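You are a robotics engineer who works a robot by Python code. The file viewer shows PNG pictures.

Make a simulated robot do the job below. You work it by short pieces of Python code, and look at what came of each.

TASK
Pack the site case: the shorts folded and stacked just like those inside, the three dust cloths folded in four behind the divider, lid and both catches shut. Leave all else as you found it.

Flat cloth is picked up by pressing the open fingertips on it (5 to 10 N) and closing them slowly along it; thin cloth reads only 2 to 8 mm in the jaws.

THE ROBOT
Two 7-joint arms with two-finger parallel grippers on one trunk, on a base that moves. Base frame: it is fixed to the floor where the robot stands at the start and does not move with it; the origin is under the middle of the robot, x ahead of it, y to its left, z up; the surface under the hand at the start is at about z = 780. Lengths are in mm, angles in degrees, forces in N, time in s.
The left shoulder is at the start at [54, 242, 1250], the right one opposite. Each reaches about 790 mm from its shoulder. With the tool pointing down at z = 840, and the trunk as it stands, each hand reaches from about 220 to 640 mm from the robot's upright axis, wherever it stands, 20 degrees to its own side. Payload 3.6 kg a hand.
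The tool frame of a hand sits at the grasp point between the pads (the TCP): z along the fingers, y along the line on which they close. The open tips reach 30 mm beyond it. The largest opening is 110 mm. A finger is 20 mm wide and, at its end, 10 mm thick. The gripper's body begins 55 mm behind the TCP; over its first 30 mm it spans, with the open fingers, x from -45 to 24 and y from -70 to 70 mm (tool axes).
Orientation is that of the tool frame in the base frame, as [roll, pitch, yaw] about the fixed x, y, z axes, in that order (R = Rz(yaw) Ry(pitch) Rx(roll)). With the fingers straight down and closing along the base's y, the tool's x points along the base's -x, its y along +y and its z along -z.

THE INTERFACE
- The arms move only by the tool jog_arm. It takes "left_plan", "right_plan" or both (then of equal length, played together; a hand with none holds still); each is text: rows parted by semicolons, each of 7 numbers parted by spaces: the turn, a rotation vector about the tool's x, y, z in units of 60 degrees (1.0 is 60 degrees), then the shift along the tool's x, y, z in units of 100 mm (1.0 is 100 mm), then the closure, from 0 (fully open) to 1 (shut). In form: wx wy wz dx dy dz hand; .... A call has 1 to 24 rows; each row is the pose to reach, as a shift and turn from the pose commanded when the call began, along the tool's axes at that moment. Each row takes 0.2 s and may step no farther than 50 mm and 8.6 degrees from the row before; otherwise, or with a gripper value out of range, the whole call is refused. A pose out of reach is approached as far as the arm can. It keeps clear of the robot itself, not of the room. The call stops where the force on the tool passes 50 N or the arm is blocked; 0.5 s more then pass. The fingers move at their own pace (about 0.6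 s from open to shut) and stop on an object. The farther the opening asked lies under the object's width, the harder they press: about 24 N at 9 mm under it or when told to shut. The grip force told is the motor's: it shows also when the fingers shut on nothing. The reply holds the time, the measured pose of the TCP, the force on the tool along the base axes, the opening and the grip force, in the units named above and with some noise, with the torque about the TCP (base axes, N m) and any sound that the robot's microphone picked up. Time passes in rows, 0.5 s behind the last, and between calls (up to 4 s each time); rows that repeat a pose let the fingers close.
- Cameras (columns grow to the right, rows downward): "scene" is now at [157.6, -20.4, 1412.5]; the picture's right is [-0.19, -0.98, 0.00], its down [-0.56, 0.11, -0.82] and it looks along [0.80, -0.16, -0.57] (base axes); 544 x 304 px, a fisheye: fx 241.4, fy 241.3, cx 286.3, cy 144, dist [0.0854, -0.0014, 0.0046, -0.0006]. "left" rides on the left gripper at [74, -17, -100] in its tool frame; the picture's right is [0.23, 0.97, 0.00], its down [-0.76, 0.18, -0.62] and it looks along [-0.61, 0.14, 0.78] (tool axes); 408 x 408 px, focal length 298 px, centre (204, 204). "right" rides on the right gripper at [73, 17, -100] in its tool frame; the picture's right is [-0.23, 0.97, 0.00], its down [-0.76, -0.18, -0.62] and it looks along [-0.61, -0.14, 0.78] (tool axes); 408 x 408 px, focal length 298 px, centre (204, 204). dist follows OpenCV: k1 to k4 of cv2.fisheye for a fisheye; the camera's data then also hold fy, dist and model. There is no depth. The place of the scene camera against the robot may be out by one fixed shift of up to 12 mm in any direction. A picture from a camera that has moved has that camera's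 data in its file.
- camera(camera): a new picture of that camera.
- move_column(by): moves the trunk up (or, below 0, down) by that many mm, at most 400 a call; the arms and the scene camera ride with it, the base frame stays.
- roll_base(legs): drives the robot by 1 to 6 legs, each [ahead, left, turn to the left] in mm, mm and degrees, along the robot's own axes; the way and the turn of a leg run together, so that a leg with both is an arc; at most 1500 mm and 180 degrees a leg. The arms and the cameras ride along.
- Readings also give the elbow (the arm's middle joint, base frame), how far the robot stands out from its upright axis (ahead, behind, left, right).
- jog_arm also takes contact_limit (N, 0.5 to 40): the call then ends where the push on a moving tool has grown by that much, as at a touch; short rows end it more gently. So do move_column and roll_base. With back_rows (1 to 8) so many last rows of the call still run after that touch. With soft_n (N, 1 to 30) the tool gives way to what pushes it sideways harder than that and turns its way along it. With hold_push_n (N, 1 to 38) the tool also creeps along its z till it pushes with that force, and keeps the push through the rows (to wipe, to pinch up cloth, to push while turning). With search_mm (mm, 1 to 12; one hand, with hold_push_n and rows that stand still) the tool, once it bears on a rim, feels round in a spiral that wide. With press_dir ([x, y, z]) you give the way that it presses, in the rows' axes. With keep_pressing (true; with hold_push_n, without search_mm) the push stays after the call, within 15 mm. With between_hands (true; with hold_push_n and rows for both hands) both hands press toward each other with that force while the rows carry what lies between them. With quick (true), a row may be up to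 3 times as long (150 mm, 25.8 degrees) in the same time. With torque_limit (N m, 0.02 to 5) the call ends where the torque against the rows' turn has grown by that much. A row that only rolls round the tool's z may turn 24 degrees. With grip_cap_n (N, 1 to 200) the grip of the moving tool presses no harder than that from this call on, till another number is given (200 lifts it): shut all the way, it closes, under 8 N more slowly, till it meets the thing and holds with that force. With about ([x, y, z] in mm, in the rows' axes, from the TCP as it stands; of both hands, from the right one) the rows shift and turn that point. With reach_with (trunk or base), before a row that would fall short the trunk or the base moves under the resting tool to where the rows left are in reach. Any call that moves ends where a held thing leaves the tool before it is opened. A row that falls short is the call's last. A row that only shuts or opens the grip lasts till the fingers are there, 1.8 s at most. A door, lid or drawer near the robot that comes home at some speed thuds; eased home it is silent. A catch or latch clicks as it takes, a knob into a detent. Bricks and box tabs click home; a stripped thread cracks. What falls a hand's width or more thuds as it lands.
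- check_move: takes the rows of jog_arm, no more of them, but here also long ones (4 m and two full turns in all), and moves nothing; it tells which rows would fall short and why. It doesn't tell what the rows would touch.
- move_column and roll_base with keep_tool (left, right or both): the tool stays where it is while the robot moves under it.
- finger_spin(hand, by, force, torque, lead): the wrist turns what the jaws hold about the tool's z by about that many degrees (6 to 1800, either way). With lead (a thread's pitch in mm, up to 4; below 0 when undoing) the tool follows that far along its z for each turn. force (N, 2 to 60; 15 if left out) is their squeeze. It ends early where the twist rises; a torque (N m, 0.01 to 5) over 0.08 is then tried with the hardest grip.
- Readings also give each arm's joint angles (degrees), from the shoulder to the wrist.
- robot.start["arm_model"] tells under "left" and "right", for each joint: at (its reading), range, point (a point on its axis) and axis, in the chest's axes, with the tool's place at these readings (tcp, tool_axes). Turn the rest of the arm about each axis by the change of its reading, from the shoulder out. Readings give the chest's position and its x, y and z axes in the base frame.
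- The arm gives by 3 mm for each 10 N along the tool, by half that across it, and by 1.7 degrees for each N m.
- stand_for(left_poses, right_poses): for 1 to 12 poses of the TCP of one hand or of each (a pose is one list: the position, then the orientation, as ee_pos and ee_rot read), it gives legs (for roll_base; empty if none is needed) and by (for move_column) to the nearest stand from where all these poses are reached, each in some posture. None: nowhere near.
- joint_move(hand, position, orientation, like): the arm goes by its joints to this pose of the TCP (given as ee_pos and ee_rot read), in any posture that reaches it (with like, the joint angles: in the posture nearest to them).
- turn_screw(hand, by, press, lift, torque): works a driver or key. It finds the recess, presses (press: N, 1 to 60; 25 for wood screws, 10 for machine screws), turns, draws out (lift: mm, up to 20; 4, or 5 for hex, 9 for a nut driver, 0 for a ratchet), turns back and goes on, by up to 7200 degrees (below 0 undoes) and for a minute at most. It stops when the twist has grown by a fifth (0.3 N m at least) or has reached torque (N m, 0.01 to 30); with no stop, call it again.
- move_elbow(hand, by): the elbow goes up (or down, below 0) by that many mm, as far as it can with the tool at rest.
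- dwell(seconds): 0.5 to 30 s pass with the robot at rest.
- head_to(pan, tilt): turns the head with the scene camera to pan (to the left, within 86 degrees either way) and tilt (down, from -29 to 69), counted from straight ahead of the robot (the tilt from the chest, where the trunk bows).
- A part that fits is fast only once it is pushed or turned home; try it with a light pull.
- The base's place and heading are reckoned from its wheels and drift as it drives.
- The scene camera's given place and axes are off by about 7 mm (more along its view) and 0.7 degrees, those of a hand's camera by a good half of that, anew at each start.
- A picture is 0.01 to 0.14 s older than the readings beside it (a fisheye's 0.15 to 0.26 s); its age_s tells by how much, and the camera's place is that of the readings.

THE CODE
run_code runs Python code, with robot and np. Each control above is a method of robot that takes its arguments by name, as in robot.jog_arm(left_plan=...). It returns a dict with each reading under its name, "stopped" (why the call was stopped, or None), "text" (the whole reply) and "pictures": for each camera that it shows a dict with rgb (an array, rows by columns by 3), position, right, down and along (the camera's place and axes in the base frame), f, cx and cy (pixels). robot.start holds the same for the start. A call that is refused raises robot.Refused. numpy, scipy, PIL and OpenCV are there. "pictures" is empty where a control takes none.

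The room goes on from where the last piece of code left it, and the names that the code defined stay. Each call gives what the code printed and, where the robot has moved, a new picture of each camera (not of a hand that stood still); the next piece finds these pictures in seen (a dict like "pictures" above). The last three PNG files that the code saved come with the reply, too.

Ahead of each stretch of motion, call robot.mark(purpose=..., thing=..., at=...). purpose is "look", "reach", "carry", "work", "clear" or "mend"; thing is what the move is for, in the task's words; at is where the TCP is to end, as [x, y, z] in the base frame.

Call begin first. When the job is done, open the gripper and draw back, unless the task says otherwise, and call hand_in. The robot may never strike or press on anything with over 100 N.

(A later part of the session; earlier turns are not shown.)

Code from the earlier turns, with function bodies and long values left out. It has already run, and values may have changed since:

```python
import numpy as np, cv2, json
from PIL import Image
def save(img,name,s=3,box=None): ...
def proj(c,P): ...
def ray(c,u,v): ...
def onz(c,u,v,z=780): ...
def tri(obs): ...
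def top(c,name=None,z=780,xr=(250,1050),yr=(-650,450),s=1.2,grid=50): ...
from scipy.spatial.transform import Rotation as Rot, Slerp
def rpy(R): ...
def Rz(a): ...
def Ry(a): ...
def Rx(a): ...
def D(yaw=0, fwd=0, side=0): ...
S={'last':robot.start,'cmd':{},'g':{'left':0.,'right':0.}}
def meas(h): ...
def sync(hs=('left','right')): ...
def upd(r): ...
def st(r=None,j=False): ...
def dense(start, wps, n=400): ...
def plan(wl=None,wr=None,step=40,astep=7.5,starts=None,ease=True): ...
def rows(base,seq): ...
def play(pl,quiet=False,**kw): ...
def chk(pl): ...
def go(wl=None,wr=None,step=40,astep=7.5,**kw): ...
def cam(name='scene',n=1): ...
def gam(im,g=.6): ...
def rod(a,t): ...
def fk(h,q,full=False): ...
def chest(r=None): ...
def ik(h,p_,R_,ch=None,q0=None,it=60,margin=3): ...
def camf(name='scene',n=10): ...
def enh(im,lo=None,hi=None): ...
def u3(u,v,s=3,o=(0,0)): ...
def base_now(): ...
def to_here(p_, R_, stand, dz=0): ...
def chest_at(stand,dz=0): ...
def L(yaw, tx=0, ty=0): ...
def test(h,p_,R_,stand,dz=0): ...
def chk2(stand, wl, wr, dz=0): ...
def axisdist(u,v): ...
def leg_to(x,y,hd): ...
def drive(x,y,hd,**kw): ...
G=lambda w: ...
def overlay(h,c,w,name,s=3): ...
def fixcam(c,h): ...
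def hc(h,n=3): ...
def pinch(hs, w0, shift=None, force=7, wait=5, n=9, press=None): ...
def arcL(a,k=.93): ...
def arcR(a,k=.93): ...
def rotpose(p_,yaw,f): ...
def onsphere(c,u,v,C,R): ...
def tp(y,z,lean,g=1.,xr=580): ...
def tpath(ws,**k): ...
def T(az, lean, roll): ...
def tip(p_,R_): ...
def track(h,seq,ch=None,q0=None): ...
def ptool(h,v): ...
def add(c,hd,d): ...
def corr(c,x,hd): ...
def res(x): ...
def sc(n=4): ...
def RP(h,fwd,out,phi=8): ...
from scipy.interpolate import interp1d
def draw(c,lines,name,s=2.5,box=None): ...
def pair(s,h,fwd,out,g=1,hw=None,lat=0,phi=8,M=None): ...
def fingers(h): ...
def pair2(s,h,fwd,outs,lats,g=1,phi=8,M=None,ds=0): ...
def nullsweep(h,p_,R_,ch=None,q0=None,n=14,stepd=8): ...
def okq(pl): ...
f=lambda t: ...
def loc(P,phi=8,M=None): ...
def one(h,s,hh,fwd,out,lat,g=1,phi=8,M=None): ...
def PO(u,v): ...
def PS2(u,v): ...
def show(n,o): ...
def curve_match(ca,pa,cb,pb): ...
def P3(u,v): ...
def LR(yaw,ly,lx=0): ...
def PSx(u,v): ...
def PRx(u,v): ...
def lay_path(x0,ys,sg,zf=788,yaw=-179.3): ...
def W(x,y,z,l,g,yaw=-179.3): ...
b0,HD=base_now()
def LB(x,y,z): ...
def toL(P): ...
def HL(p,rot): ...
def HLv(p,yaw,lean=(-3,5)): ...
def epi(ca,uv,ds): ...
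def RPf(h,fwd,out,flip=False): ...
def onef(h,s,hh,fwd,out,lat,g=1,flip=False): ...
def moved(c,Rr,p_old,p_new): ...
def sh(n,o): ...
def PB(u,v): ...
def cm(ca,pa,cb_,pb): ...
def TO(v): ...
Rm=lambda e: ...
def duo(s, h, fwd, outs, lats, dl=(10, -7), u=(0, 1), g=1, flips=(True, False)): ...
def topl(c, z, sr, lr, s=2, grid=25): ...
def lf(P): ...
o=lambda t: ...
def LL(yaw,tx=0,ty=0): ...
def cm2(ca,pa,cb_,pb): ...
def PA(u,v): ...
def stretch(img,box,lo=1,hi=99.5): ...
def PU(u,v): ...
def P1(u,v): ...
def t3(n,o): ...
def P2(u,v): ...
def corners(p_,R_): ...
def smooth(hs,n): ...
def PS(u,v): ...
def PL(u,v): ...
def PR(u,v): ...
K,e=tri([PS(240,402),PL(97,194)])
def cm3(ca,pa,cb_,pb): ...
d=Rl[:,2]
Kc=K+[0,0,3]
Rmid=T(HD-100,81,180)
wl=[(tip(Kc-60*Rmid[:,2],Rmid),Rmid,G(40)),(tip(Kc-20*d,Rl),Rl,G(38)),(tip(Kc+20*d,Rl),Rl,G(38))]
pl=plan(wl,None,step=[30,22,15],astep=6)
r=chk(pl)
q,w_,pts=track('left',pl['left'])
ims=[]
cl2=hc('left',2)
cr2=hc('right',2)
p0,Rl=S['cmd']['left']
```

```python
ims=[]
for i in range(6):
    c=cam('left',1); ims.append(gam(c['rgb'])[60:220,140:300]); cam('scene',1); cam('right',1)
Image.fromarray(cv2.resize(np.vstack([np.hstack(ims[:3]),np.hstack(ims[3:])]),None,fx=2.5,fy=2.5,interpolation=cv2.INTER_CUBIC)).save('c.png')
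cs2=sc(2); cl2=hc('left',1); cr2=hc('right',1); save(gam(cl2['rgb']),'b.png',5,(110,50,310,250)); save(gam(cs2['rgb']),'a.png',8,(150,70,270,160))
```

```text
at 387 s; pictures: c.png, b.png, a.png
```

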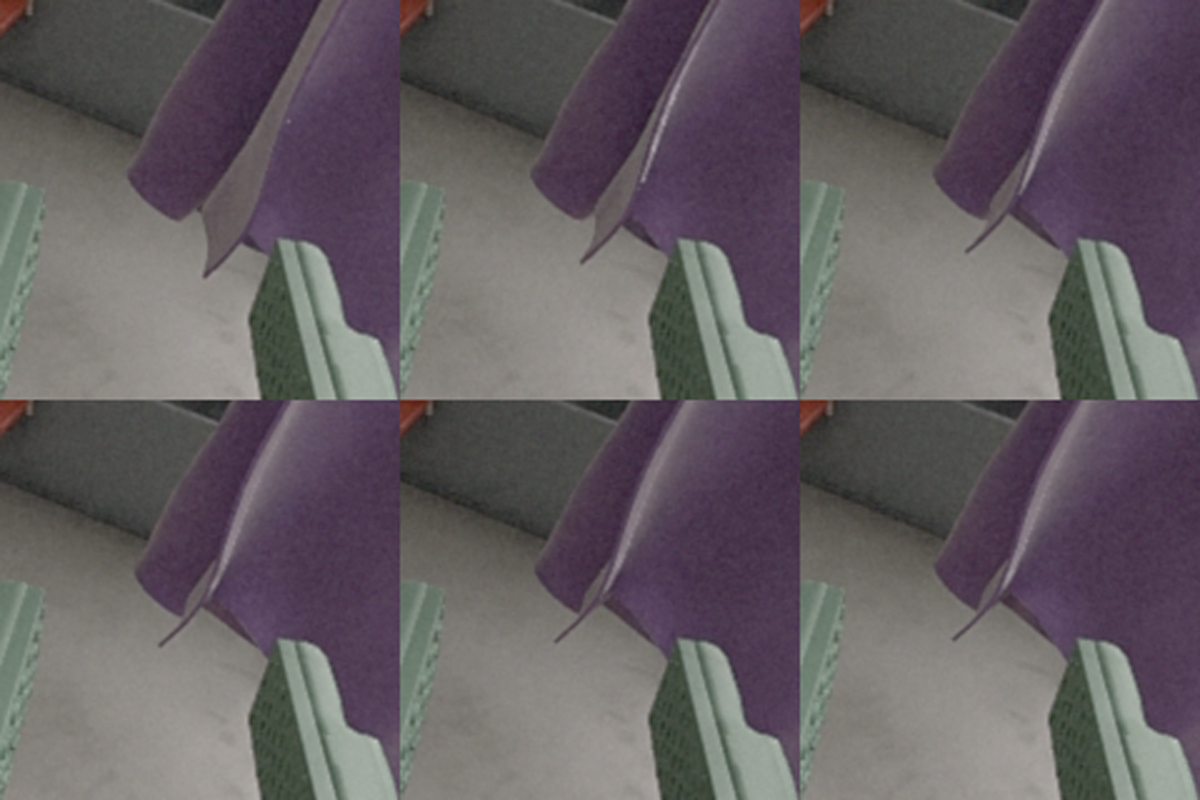

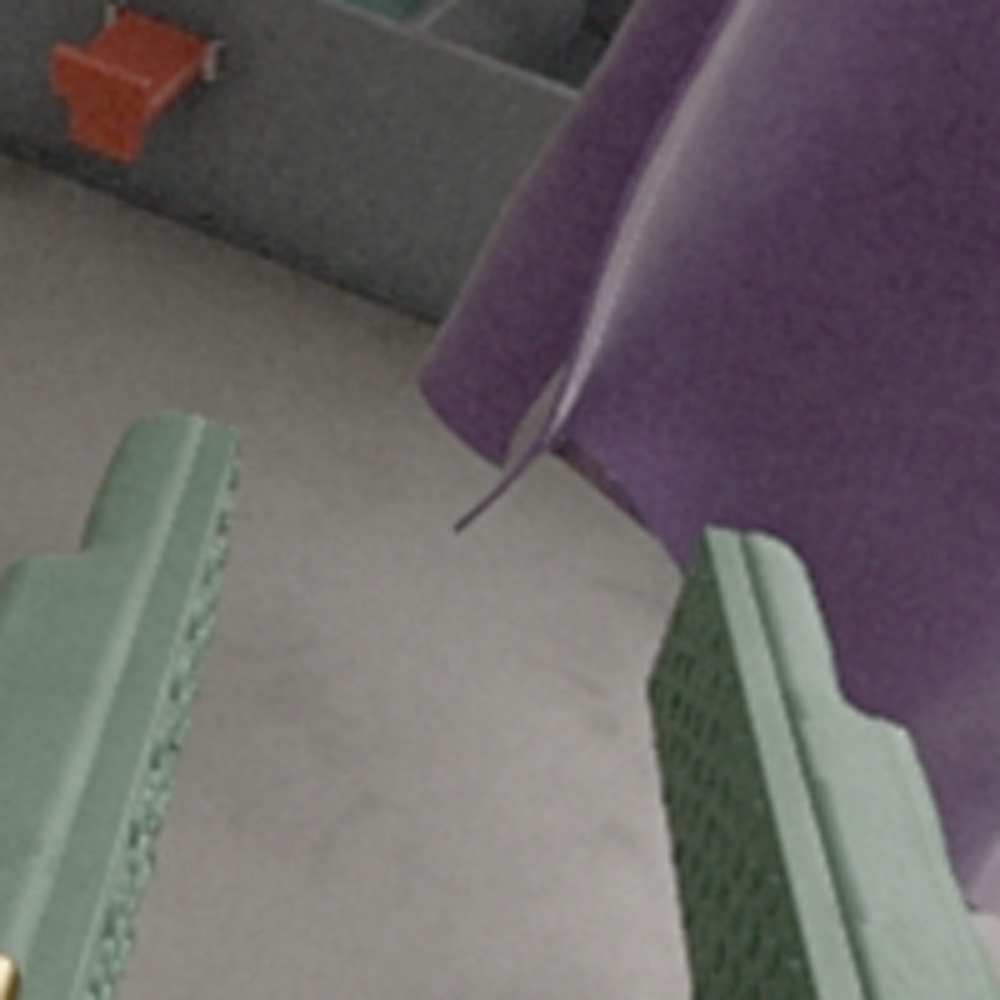

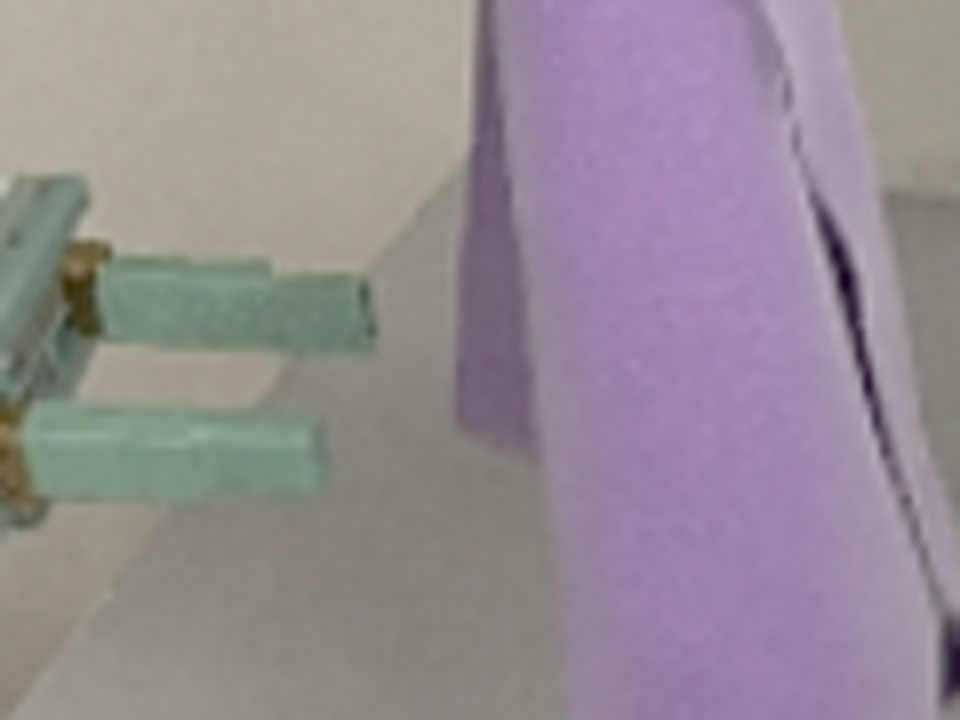

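```python
st(j=True)
cl=hc('left',2); cs=sc(2); cr=hc('right',2)
draw(cl,[(fingers('left'),(255,255,0))],'a.png',2.2)
save(cs['rgb'],'b.png',2.2)
save(cr['rgb'],'c.png',2)
```

```text
t 385.3 stopped: None
  left [711.4, 224.5, 998.5] [177.2, -82.2, -69.1] F [2.5, 0.7, -2.2] w 44.2 gf 0.1 ([80.4, 5.5, -58.0, 22.3, -82.2, 116.9, -136.6], [403.9, 265.1, 1076.1])
  right [672.3, 50.3, 1238.1] [178.2, -10.4, 49.0] F [-0.2, -0.8, -0.1] w 1.8 gf 24.1 ([126.3, 23.0, -75.9, 91.6, -127.9, 140.6, 8.0], [732.0, -219.8, 1305.0])
at 387 s; pictures: a.png, b.png, c.png
```

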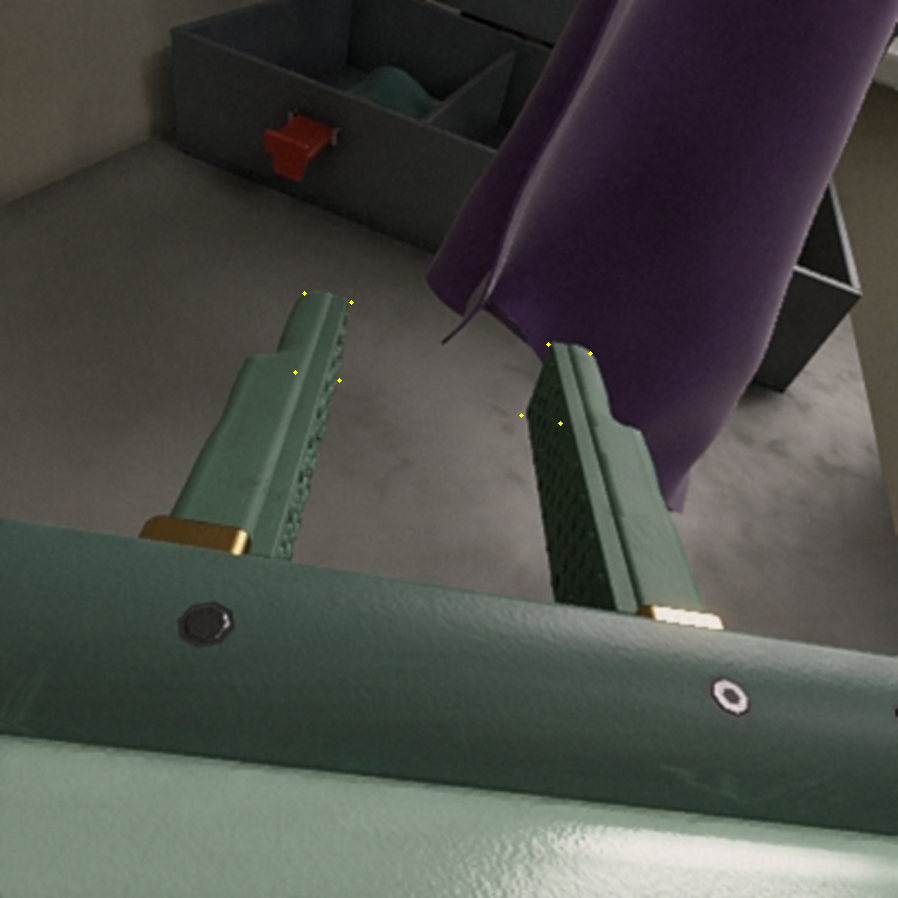

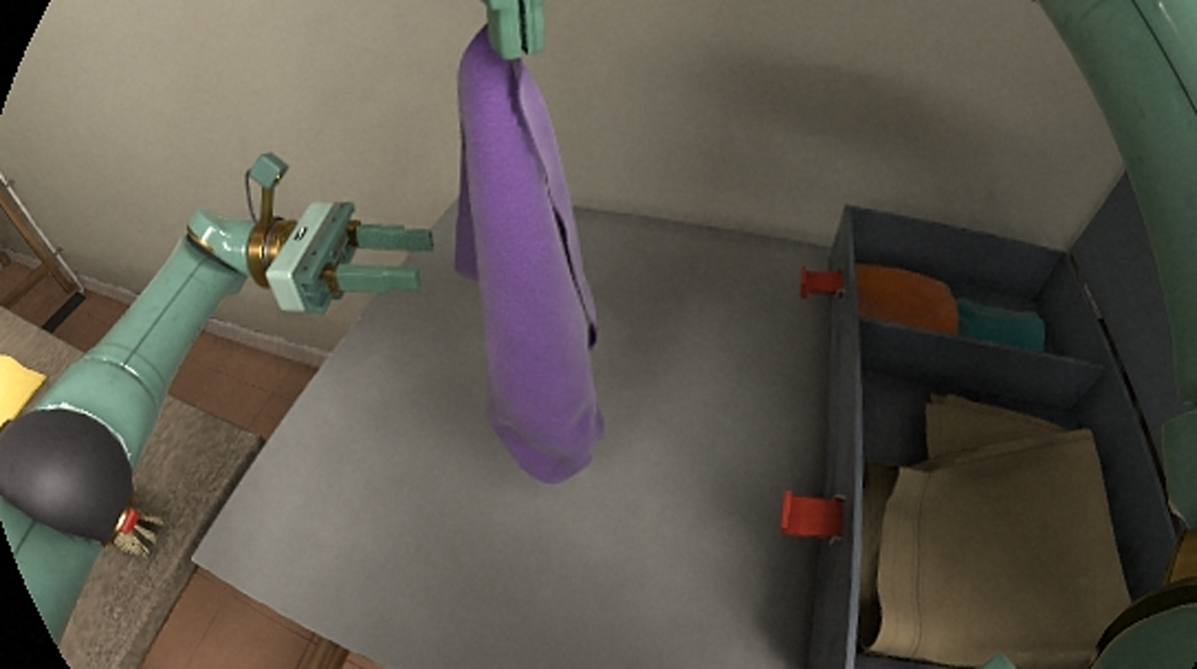

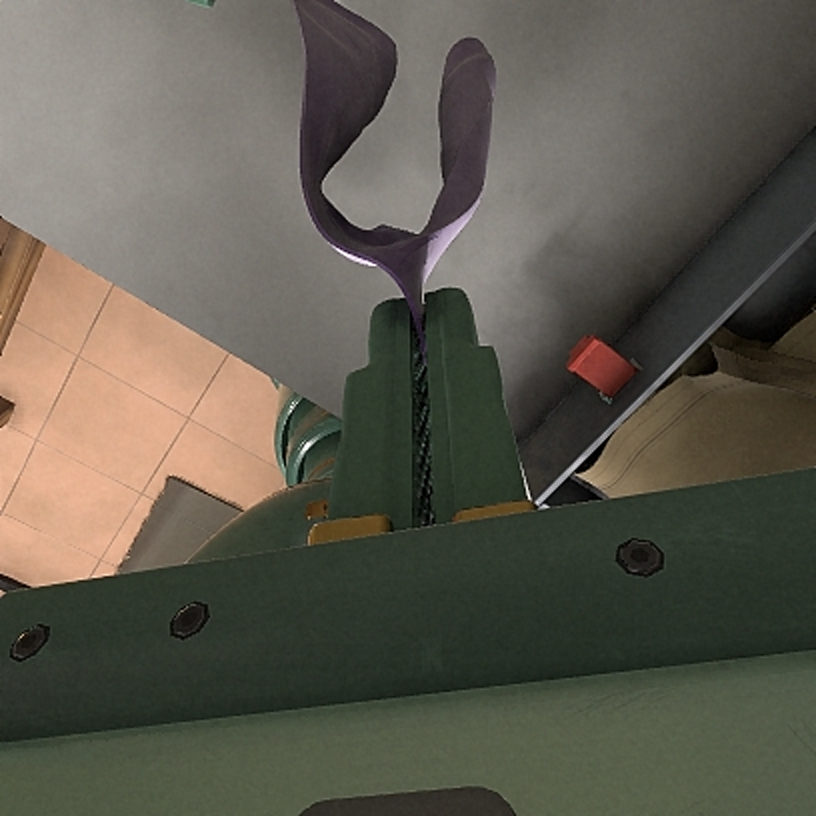

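```python
P,e=tri([(cl,201.2,155.7),(cs,207,122.7)]); p_,R_=meas('left')
print(P.round(1),e,toL(P),'tool',(R_.T@(P-p_)).round(1))
print('dist to holder tip',np.linalg.norm(P-ptool('right',[0,0,30])))
# ray in tool coordinates
r_=R_.T@ray(cl,201.2,155.7); o=R_.T@(np.array(cl['position'])-p_)
for z in (45,50,55,60,65): print(z,(o+r_*(z-o[2])/r_[2]).round(1))
print(S['cmd'],S['g'])
save(cs['rgb'],'b.png',7,box=(150,70,280,170))
```

```text
[725.1 175.8 984.5] [array([-0. , -0.2]), array([-0.,  0.])] [577.8 -18.4 984.5] tool [-7.  2. 52.]
dist to holder tip 259.7346802496163
45 [-3.3  1.2 45. ]
50 [-6.   1.8 50. ]
55 [-8.7  2.4 55. ]
60 [-11.5   3.   60. ]
65 [-14.2   3.6  65. ]
{'left': (array([711.15624209, 223.8633045 , 998.28043249]), array([[ 4.25445635e-02, -9.52129393e-01,  3.02720299e-01],
       [-1.32510800e-01, -3.05695305e-01, -9.42863335e-01],
       [ 9.90268069e-01, -1.11022302e-16, -1.39173101e-01]])), 'right': (array([ 672.6003806 ,   50.60998597, 1239.50332707]), array([[ 0.64602521,  0.75025034,  0.14062666],
       [ 0.74212267, -0.6604486 ,  0.11428726],
       [ 0.17862074,  0.03052978, -0.98344424]]))} {'left': np.float64(0.6), 'right': np.float64(1.0)}
at 387 s; pictures: b.png
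```

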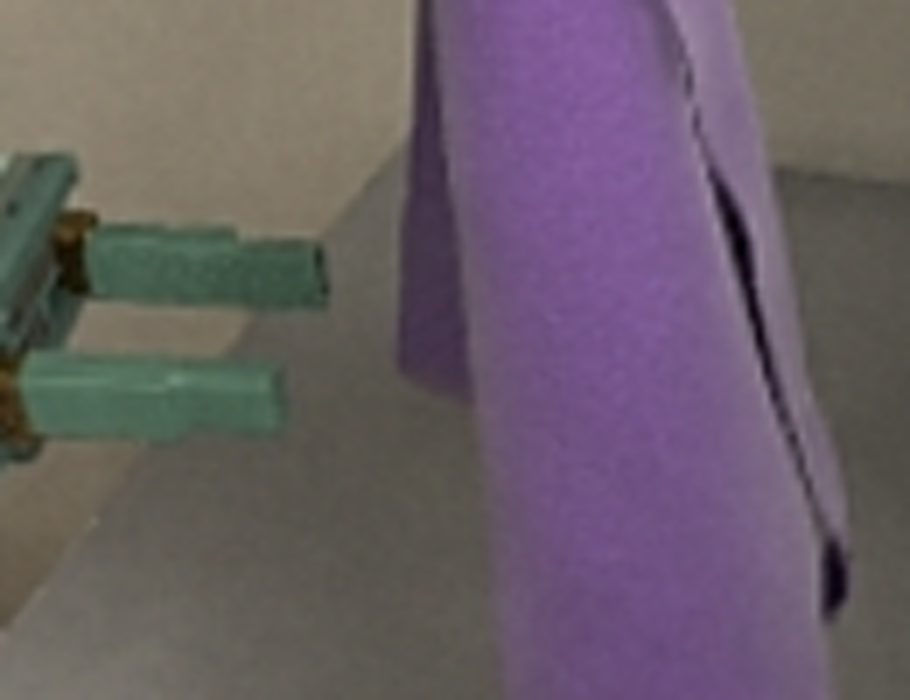

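```python
p0,Rl=S['cmd']['left']; p1=p0+Rl@np.array([1.,1.5,42])
robot.mark(purpose='reach',thing='purple dust cloth',at=[float(v) for v in p1])
play(smooth({'left':(p1,Rl,G(44))},4))
cl=hc('left',2); cs=sc(2)
draw(cl,[(fingers('left'),(255,255,0))],'a.png',2.2)
save(cs['rgb'],'b.png',7,box=(150,70,280,170))
```

```text
t 388.4 stopped: None
  left [722.8, 183.9, 993.7] [176.9, -82.2, -68.8] F [2.9, 0.6, -2.1] w 44.2 gf 0.0 
  right [672.1, 50.5, 1238.2] [178.2, -10.4, 49.0] F [-0.2, -0.7, -0.2] w 1.8 gf 24.0
at 389 s; pictures: scene, left, a.png, b.png
```

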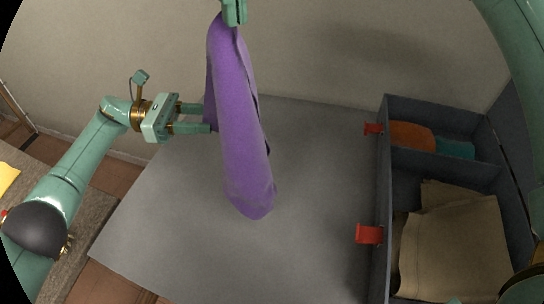

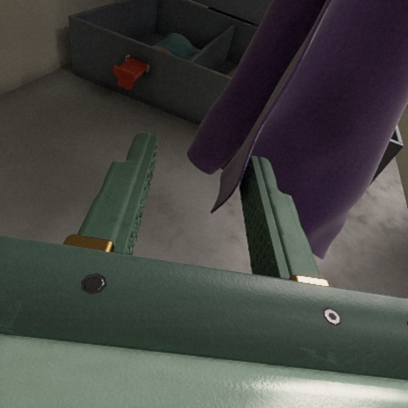

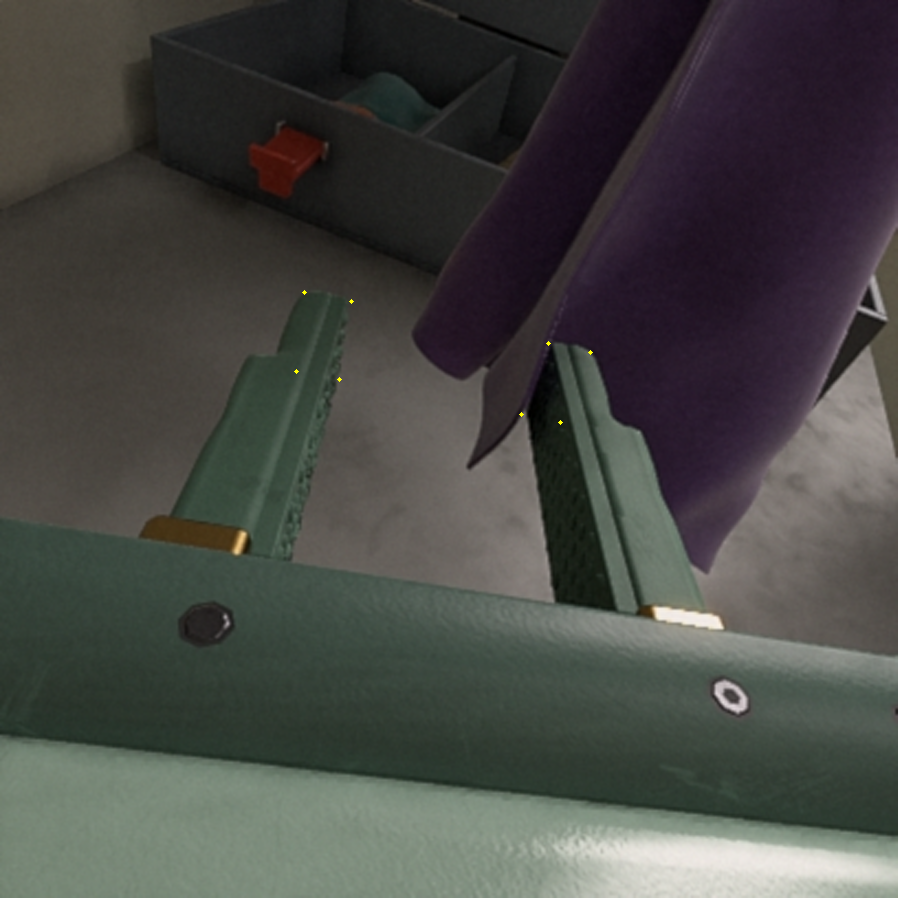

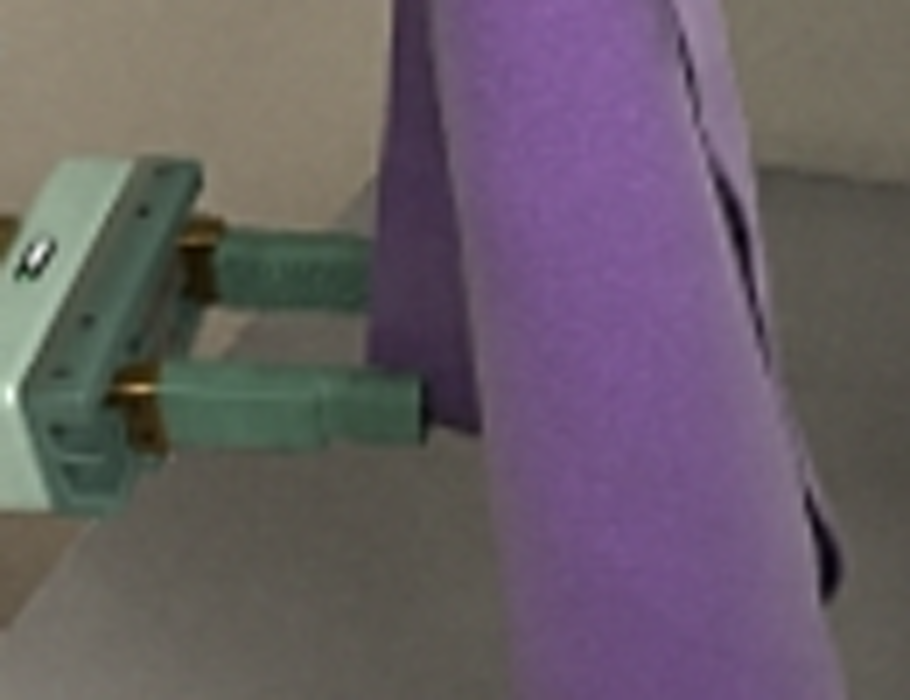

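```python
r_=Rl.T@ray(cl,213.2,212); o=Rl.T@(np.array(cl['position'])-meas('left')[0])
for x in (-5,-8,-11): print((o+r_*(x-o[0])/r_[0]).round(1))
p1=S['cmd']['left'][0]
robot.mark(purpose='reach',thing='purple dust cloth',at=[float(v) for v in p1])
play({'left':[(p1,Rl,G(22)),(p1,Rl,1.),(p1,Rl,1.)]})
cl=hc('left',2); cs=sc(2)
draw(cl,[(fingers('left'),(255,255,0))],'a.png',2.2)
save(cs['rgb'],'b.png',7,box=(150,70,280,170))
```

```text
[-5.   7.1  0.3]
[-8.   8.   4.1]
[-11.    8.9   7.8]
t 389.7 stopped: None
  left [722.7, 183.5, 993.7] [-179.9, -82.3, -72.1] F [2.9, 0.8, -2.1] w 1.9 gf 24.4 
  right [672.2, 50.4, 1238.1] [178.2, -10.4, 49.0] F [-0.1, -0.9, -0.1] w 1.8 gf 23.7
at 390 s; pictures: scene, left, a.png, b.png
```

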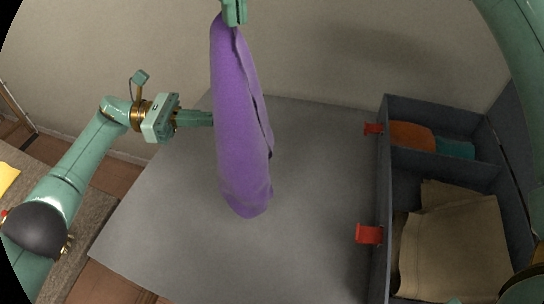

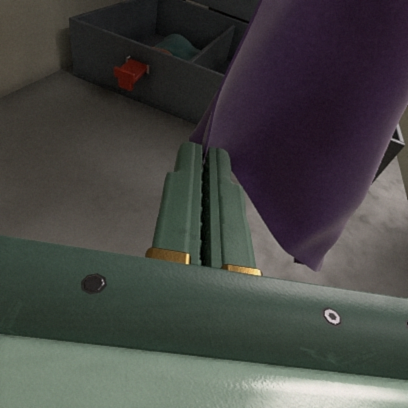

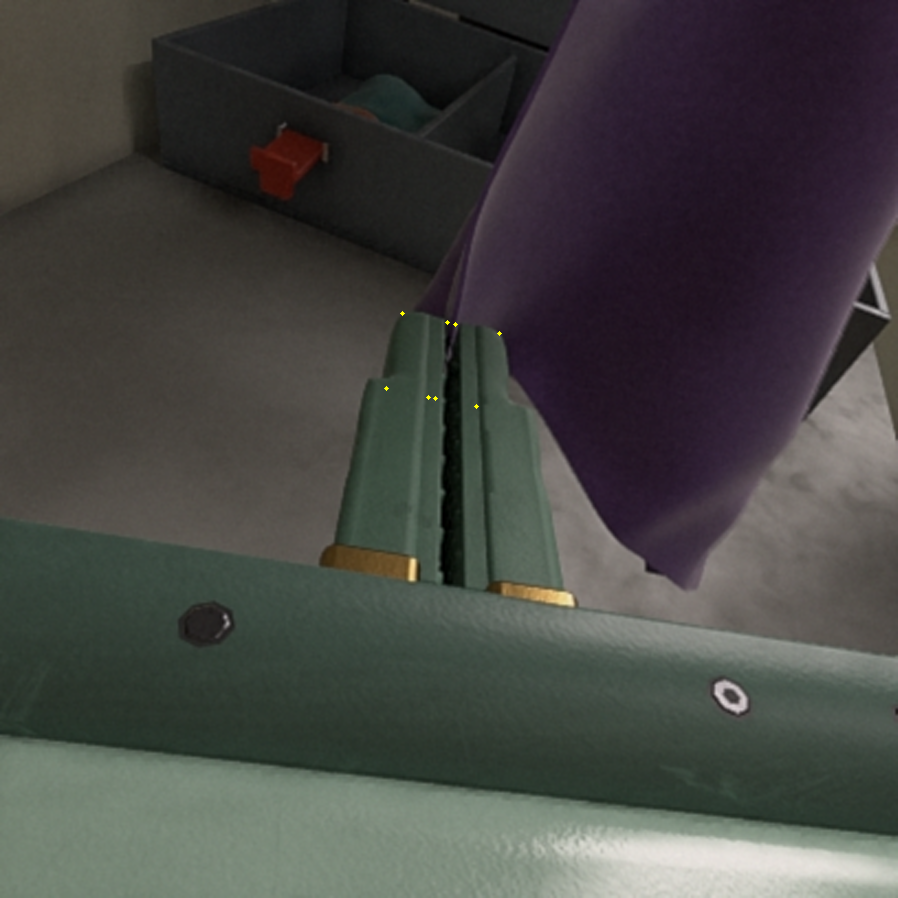

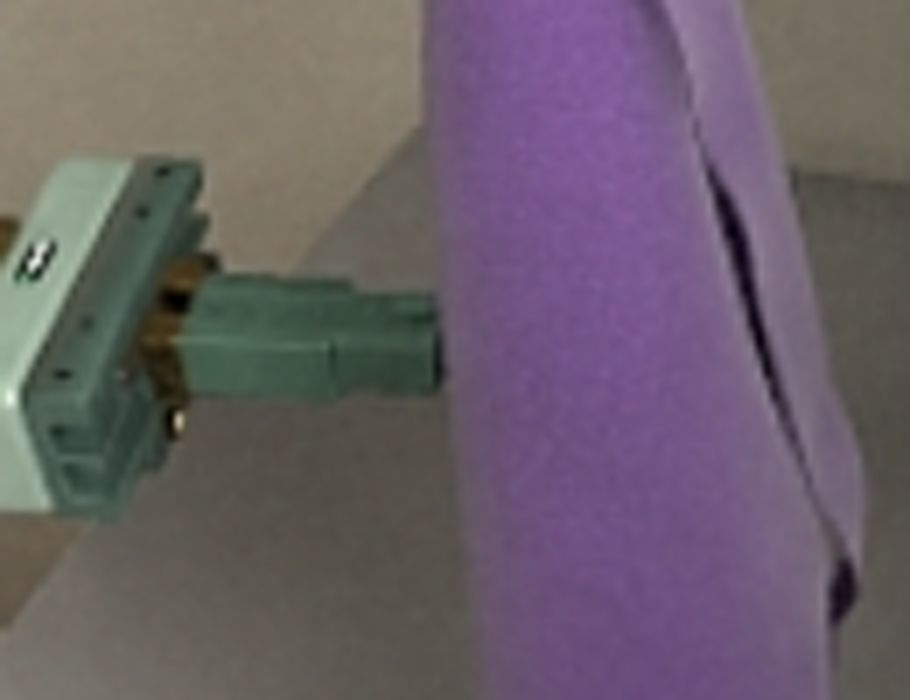

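```python
M0=LB(389,-15,0); PHI=HD
tl=ptool('left',[0,0,30]); tr=ptool('right',[0,0,30]); print(lf(tl),lf(tr),np.linalg.norm(tl-tr))
r_=Rl.T@ray(cl,205,163); o=Rl.T@(np.array(cl['position'])-meas('left')[0]); print('edge enters',(o+r_*(10-o[0])/r_[0]).round(1))
def spread_plan(TL,RL,TR,RR,n,dip=12):
    (pl0,Rl0),(pr0,Rr0)=S['cmd']['left'],S['cmd']['right']
    a0=pl0+30*Rl0[:,2]; b0_=pr0+30*Rr0[:,2]
    m0=(a0+b0_)/2; m1=(TL+TR)/2; d0=a0-b0_; d1=TL-TR; l0,l1=np.linalg.norm(d0),np.linalg.norm(d1)
    ax=np.cross(d0/l0,d1/l1); ang=np.arctan2(np.linalg.norm(ax),d0@d1/l0/l1); ax/=np.linalg.norm(ax)
    sl=Slerp([0,1],Rot.from_matrix([Rl0,RL])); sr=Slerp([0,1],Rot.from_matrix([Rr0,RR]))
    w=np.ones(n); w[0]=.4;w[1]=.8;w[-2]=.7;w[-1]=.3; ts=np.clip(np.cumsum(w)/w.sum(),0,1)
    out={'left':[],'right':[]}
    for t in ts:
        d=Rot.from_rotvec(ax*ang*t).apply(d0/l0)*(l0+(l1-l0)*t-dip*np.sin(np.pi*t)); m=m0+(m1-m0)*t
        A=sl(t).as_matrix(); B=sr(t).as_matrix()
        out['left'].append((tip(m+d/2,A),A,1.)); out['right'].append((tip(m-d/2,B),B,1.))
    return out
RL=RPf('left',0,20); RR=RPf('right',0,18)
TL=M0+Rz(PHI)@np.array([10,122,1122.]); TR=M0+Rz(PHI)@np.array([10,-122,1122.])
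pl=spread_plan(TL,RL,TR,RR,15)
print(okq(pl))
for a,b in list(zip(pl['left'],pl['right']))[::2]:
    ca=a[0]+a[1]@np.array([84,-17,-100]); cb=b[0]+b[1]@np.array([84,17,-100])
    print(lf(a[0]+30*a[1][:,2]),lf(b[0]+30*b[1][:,2]),'cam gap',np.linalg.norm(ca-cb).round(), 'Lcam-Rtip',np.linalg.norm(ca-b[0]).round())
```

```text
[181.5 -23.8 209.7] [ 75.6 -69.9 428.6] 247.53698642292437
edge enters [10.   0.  14.6]
(True, 'every row is in reach')
[177.  -17.1 211.5] [ 73.1 -73.5 429.1] cam gap 316.0 Lcam-Rtip 269.0
[156.6  10.3 223.5] [ 61.2 -88.1 423.2] cam gap 297.0 Lcam-Rtip 263.0
[132.3  37.8 240.1] [  49.6 -101.6  413.4] cam gap 273.0 Lcam-Rtip 257.0
[106.8  62.4 259.2] [  39.1 -112.   401. ] cam gap 249.0 Lcam-Rtip 252.0
[ 80.2  83.9 280.5] [  29.7 -119.3  386.5] cam gap 224.0 Lcam-Rtip 249.0
[ 52.8 102.2 303.8] [  21.2 -123.4  370. ] cam gap 201.0 Lcam-Rtip 249.0
[ 24.4 116.6 328.9] [  13.6 -123.7  351.7] cam gap 180.0 Lcam-Rtip 250.0
[ 10. 122. 342.] [  10. -122.  342.] cam gap 170.0 Lcam-Rtip 251.0
at 392 s; pictures: scene
```

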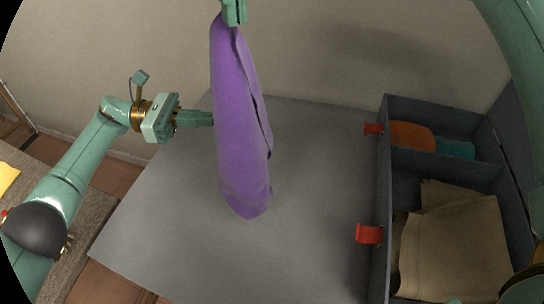

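```python
robot.mark(purpose='work',thing='purple dust cloth',at=[float(v) for v in pl['left'][-1][0]])
play(pl); st(j=True)
cs=sc(2); save(cs['rgb'],'b.png',2.2)
```

```text
t 395.9 stopped: None
  left [500.8, 174.1, 1151.2] [179.9, -20.0, -52.1] F [1.0, 0.9, -0.9] w 1.9 gf 23.8 
  right [661.5, -35.5, 1148.5] [179.9, -17.8, 127.6] F [-0.3, -1.0, 0.4] w 1.8 gf 23.8 
t 395.9 stopped: None
  left [500.8, 174.1, 1151.2] [179.9, -20.0, -52.1] F [1.0, 0.9, -0.9] w 1.9 gf 23.8 ([104.1, 41.4, -62.5, 116.3, -108.1, 117.6, -48.7], [250.9, 377.0, 1198.2])
  right [661.5, -35.5, 1148.5] [179.9, -17.8, 127.6] F [-0.3, -1.0, 0.4] w 1.8 gf 23.8 ([107.6, 47.2, -66.6, 117.5, -105.6, 117.7, -53.0], [774.1, -333.0, 1208.9])
at 396 s; pictures: scene, right, left, b.png
```

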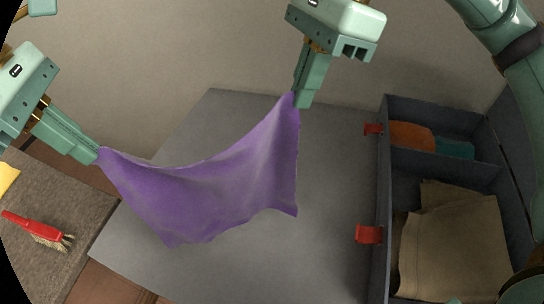

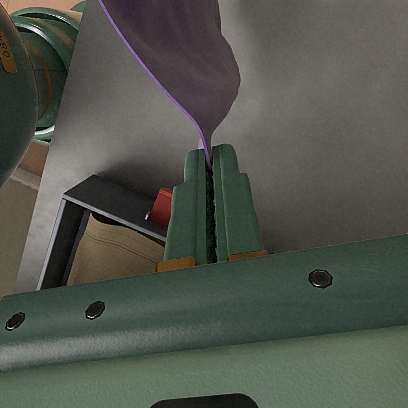

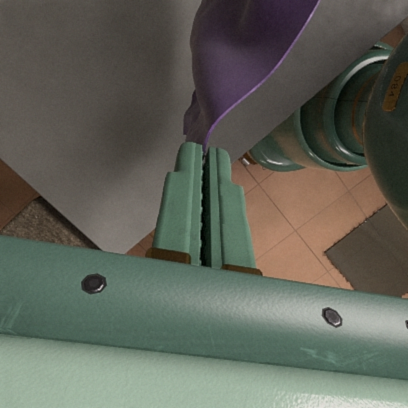

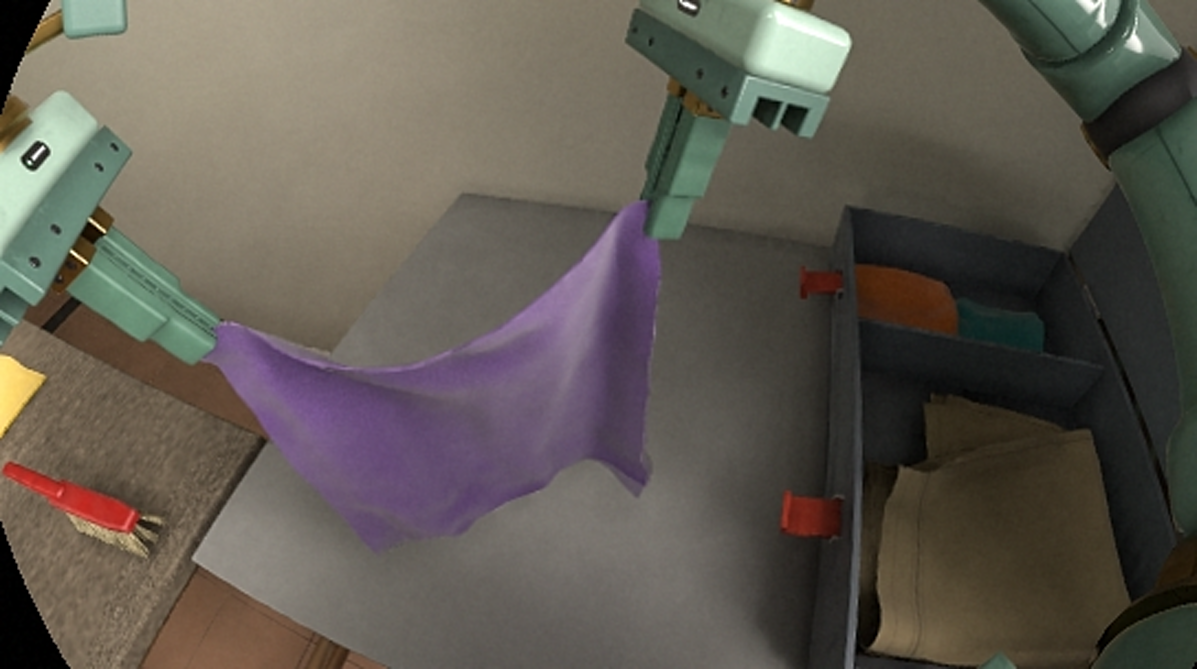

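```python
cs=sc(2); cl=hc('left',2); cr=hc('right',2)
save(cs['rgb'],'b.png',4.5,box=(80,70,320,270))
save(gam(cl['rgb']) if False else cl['rgb'],'a.png',4,box=(140,0,360,200))
save(cr['rgb'],'c.png',4,box=(70,0,290,200))
```

```text
at 399 s; pictures: b.png, a.png, c.png
```

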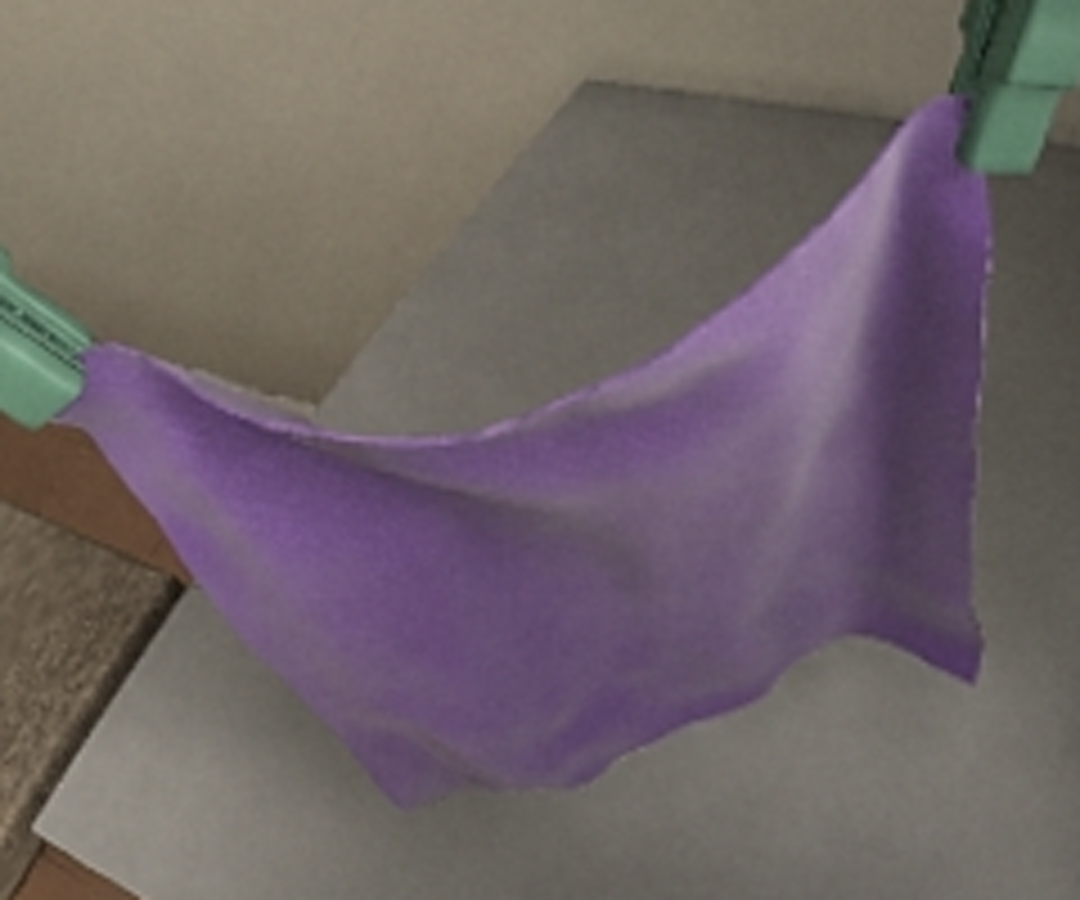

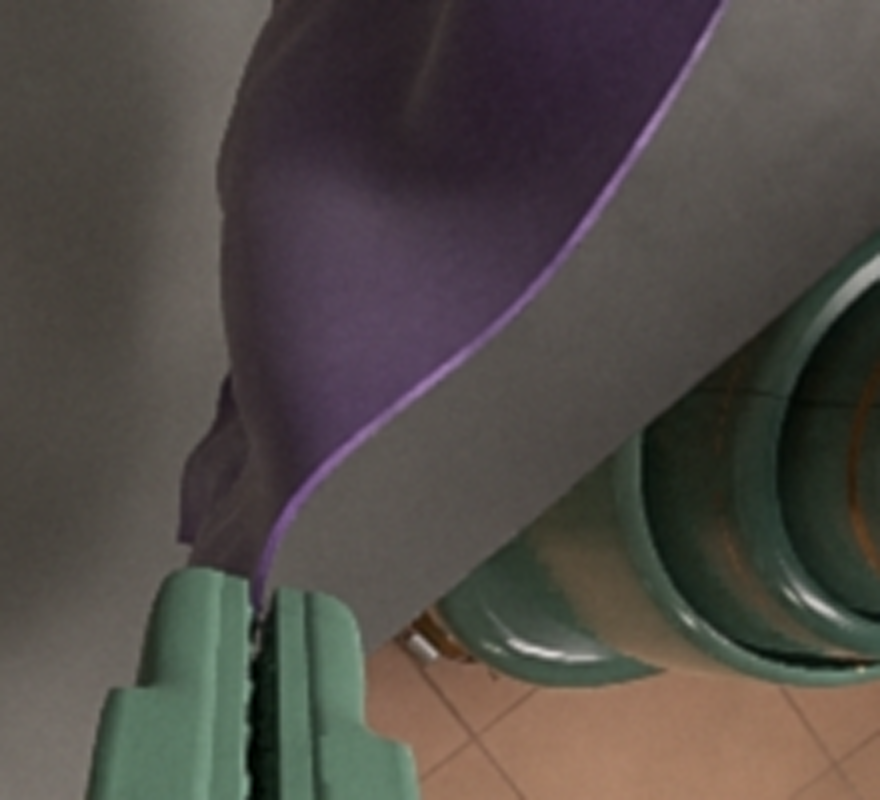

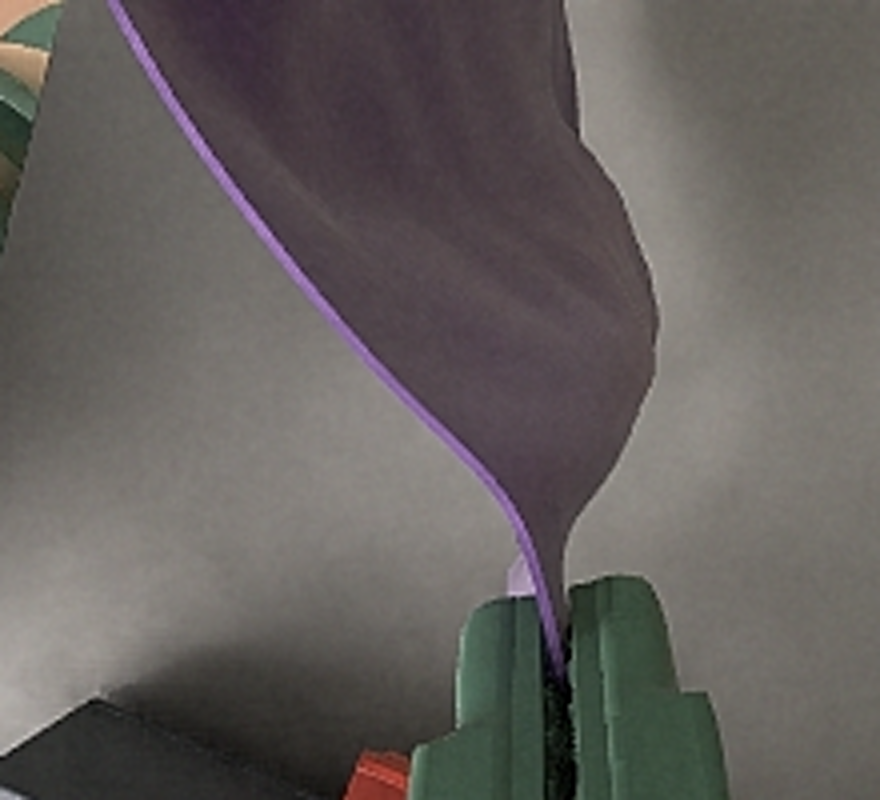

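```python
cS=lambda u,v:(cs,80+(u+.5)/4.5-.5,70+(v+.5)/4.5-.5)
cL=lambda u,v:(cl,140+(u+.5)/4-.5,(v+.5)/4-.5)
cR=lambda u,v:(cr,70+(u+.5)/4-.5,(v+.5)/4-.5)
edgeS=[(88,348),(115,346),(160,368),(220,400),(290,428),(360,441),(430,443),(500,430),(570,398),(650,362),(730,305),(800,245),(860,183),(910,120),(940,98),(962,98)]
def cm4(ca,pa,cb_,pb):
    pb=np.array(pb,float); tt=np.linspace(0,1,len(pb)); db=interp1d(tt,pb,axis=0)(np.linspace(0,1,300)); out=[]
    for u,v in pa:
        e=[np.abs(np.array(tri([ca(u,v),cb_(*q)])[1])).sum() for q in db]; i=int(np.argmin(e)); P,_=tri([ca(u,v),cb_(*db[i])]); print((u,v),lf(P),round(e[i],1)); out.append(lf(P))
    return out
a=cm4(cL,[(258,605),(270,535),(320,470),(420,388),(530,293),(630,160),(718,5)],cS,edgeS[:9])
b=cm4(cR,[(557,670),(535,570),(490,485),(400,392),(290,270),(200,145),(115,5)],cS,edgeS[6:])
C=np.array(a+b[::-1]); print('len',np.linalg.norm(np.diff(C,axis=0),axis=1).sum(),'chord',np.linalg.norm(C[0]-C[-1]))
print('tips',lf(ptool('left',[0,0,30])),lf(ptool('right',[0,0,30])))
for q in [(403,808),(975,686)]:
    for z in (840,850,860): print(q,lf(onz(*cS(*q),z)))
print('L corner',lf(tri([cS(403,808),cL(180,542)])[0]),tri([cS(403,808),cL(180,542)])[1])
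```

```text
(258, 605) [ 11.7 113.8 355.3] 0.0
(270, 535) [ 11.3 106.5 348.1] 0.1
(320, 470) [  6.4  98.3 342.8] 0.2
(420, 388) [ -3.6  86.5 339.8] 0.1
(530, 293) [-14.2  73.3 338.4] 0.2
(630, 160) [-23.  56. 334.] 0.2
(718, 5) [-29.2  37.5 331.2] 0.3
(557, 670) [   9.8 -119.2  359.4] 1.3
(535, 570) [   9.8 -108.5  358.9] 0.0
(490, 485) [  6.6 -99.2 355. ] 0.0
(400, 392) [ -1.1 -87.9 351.3] 0.1
(290, 270) [-10.1 -73.3 347.9] 0.1
(200, 145) [-17.  -58.7 343.8] 0.1
(115, 5) [-22.9 -43.  339.6] 0.4
len 261.61624726688234 chord 233.0438156227279
tips [ 10.5 122.5 343. ] [   9.1 -122.2  339.9]
(403, 808) [ 15.4 149.7  60. ]
(403, 808) [ 10.4 146.   70. ]
(403, 808) [  5.5 142.4  80. ]
(975, 686) [ -17.2 -117.3   60. ]
(975, 686) [ -21.5 -115.2   70. ]
(975, 686) [ -25.7 -113.2   80. ]
L corner [  8.5 139.   77.2] [array([ 1.9, -1.3]), array([0.8, 3.4])]
at 399 s; pictures: none, as the robot has not moved
```

```python
FL=(False,False); DL=(4,-3); LT=(131,-131)
ws=[duo(18,302,2,(21,19),LT,DL,(0,1),flips=FL),
    duo(110,262,6,(22,20),LT,DL,(.3,.95),flips=FL),
    duo(200,195,12,(23,22),LT,DL,(.5,.85),flips=FL),
    duo(268,130,18,(25,24),LT,DL,(.7,.7),flips=FL)]
pl=plan([w[0] for w in ws],[w[1] for w in ws],step=24)
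ok,t=okq(pl); print(ok,t,len(pl['left']))
if ok:
    robot.mark(purpose='work',thing='purple dust cloth',at=[float(v) for v in ws[-1][0][0]])
    play(pl)
    cs=sc(3); save(cs['rgb'],'b.png',2.2)
    Image.fromarray(topl(cs,782,(0,300),(-220,220))).save('a.png')
```

```text
True every row is in reach 16
t 402.7 stopped: None
  left [693.2, 337.2, 937.8] [-160.7, -24.0, -60.2] F [1.3, 0.8, -1.2] w 1.9 gf 24.4 
  right [865.9, 107.4, 934.9] [160.3, -22.7, 135.5] F [-0.8, -1.0, 0.1] w 1.8 gf 24.1
at 403 s; pictures: scene, right, left, b.png, a.png
```

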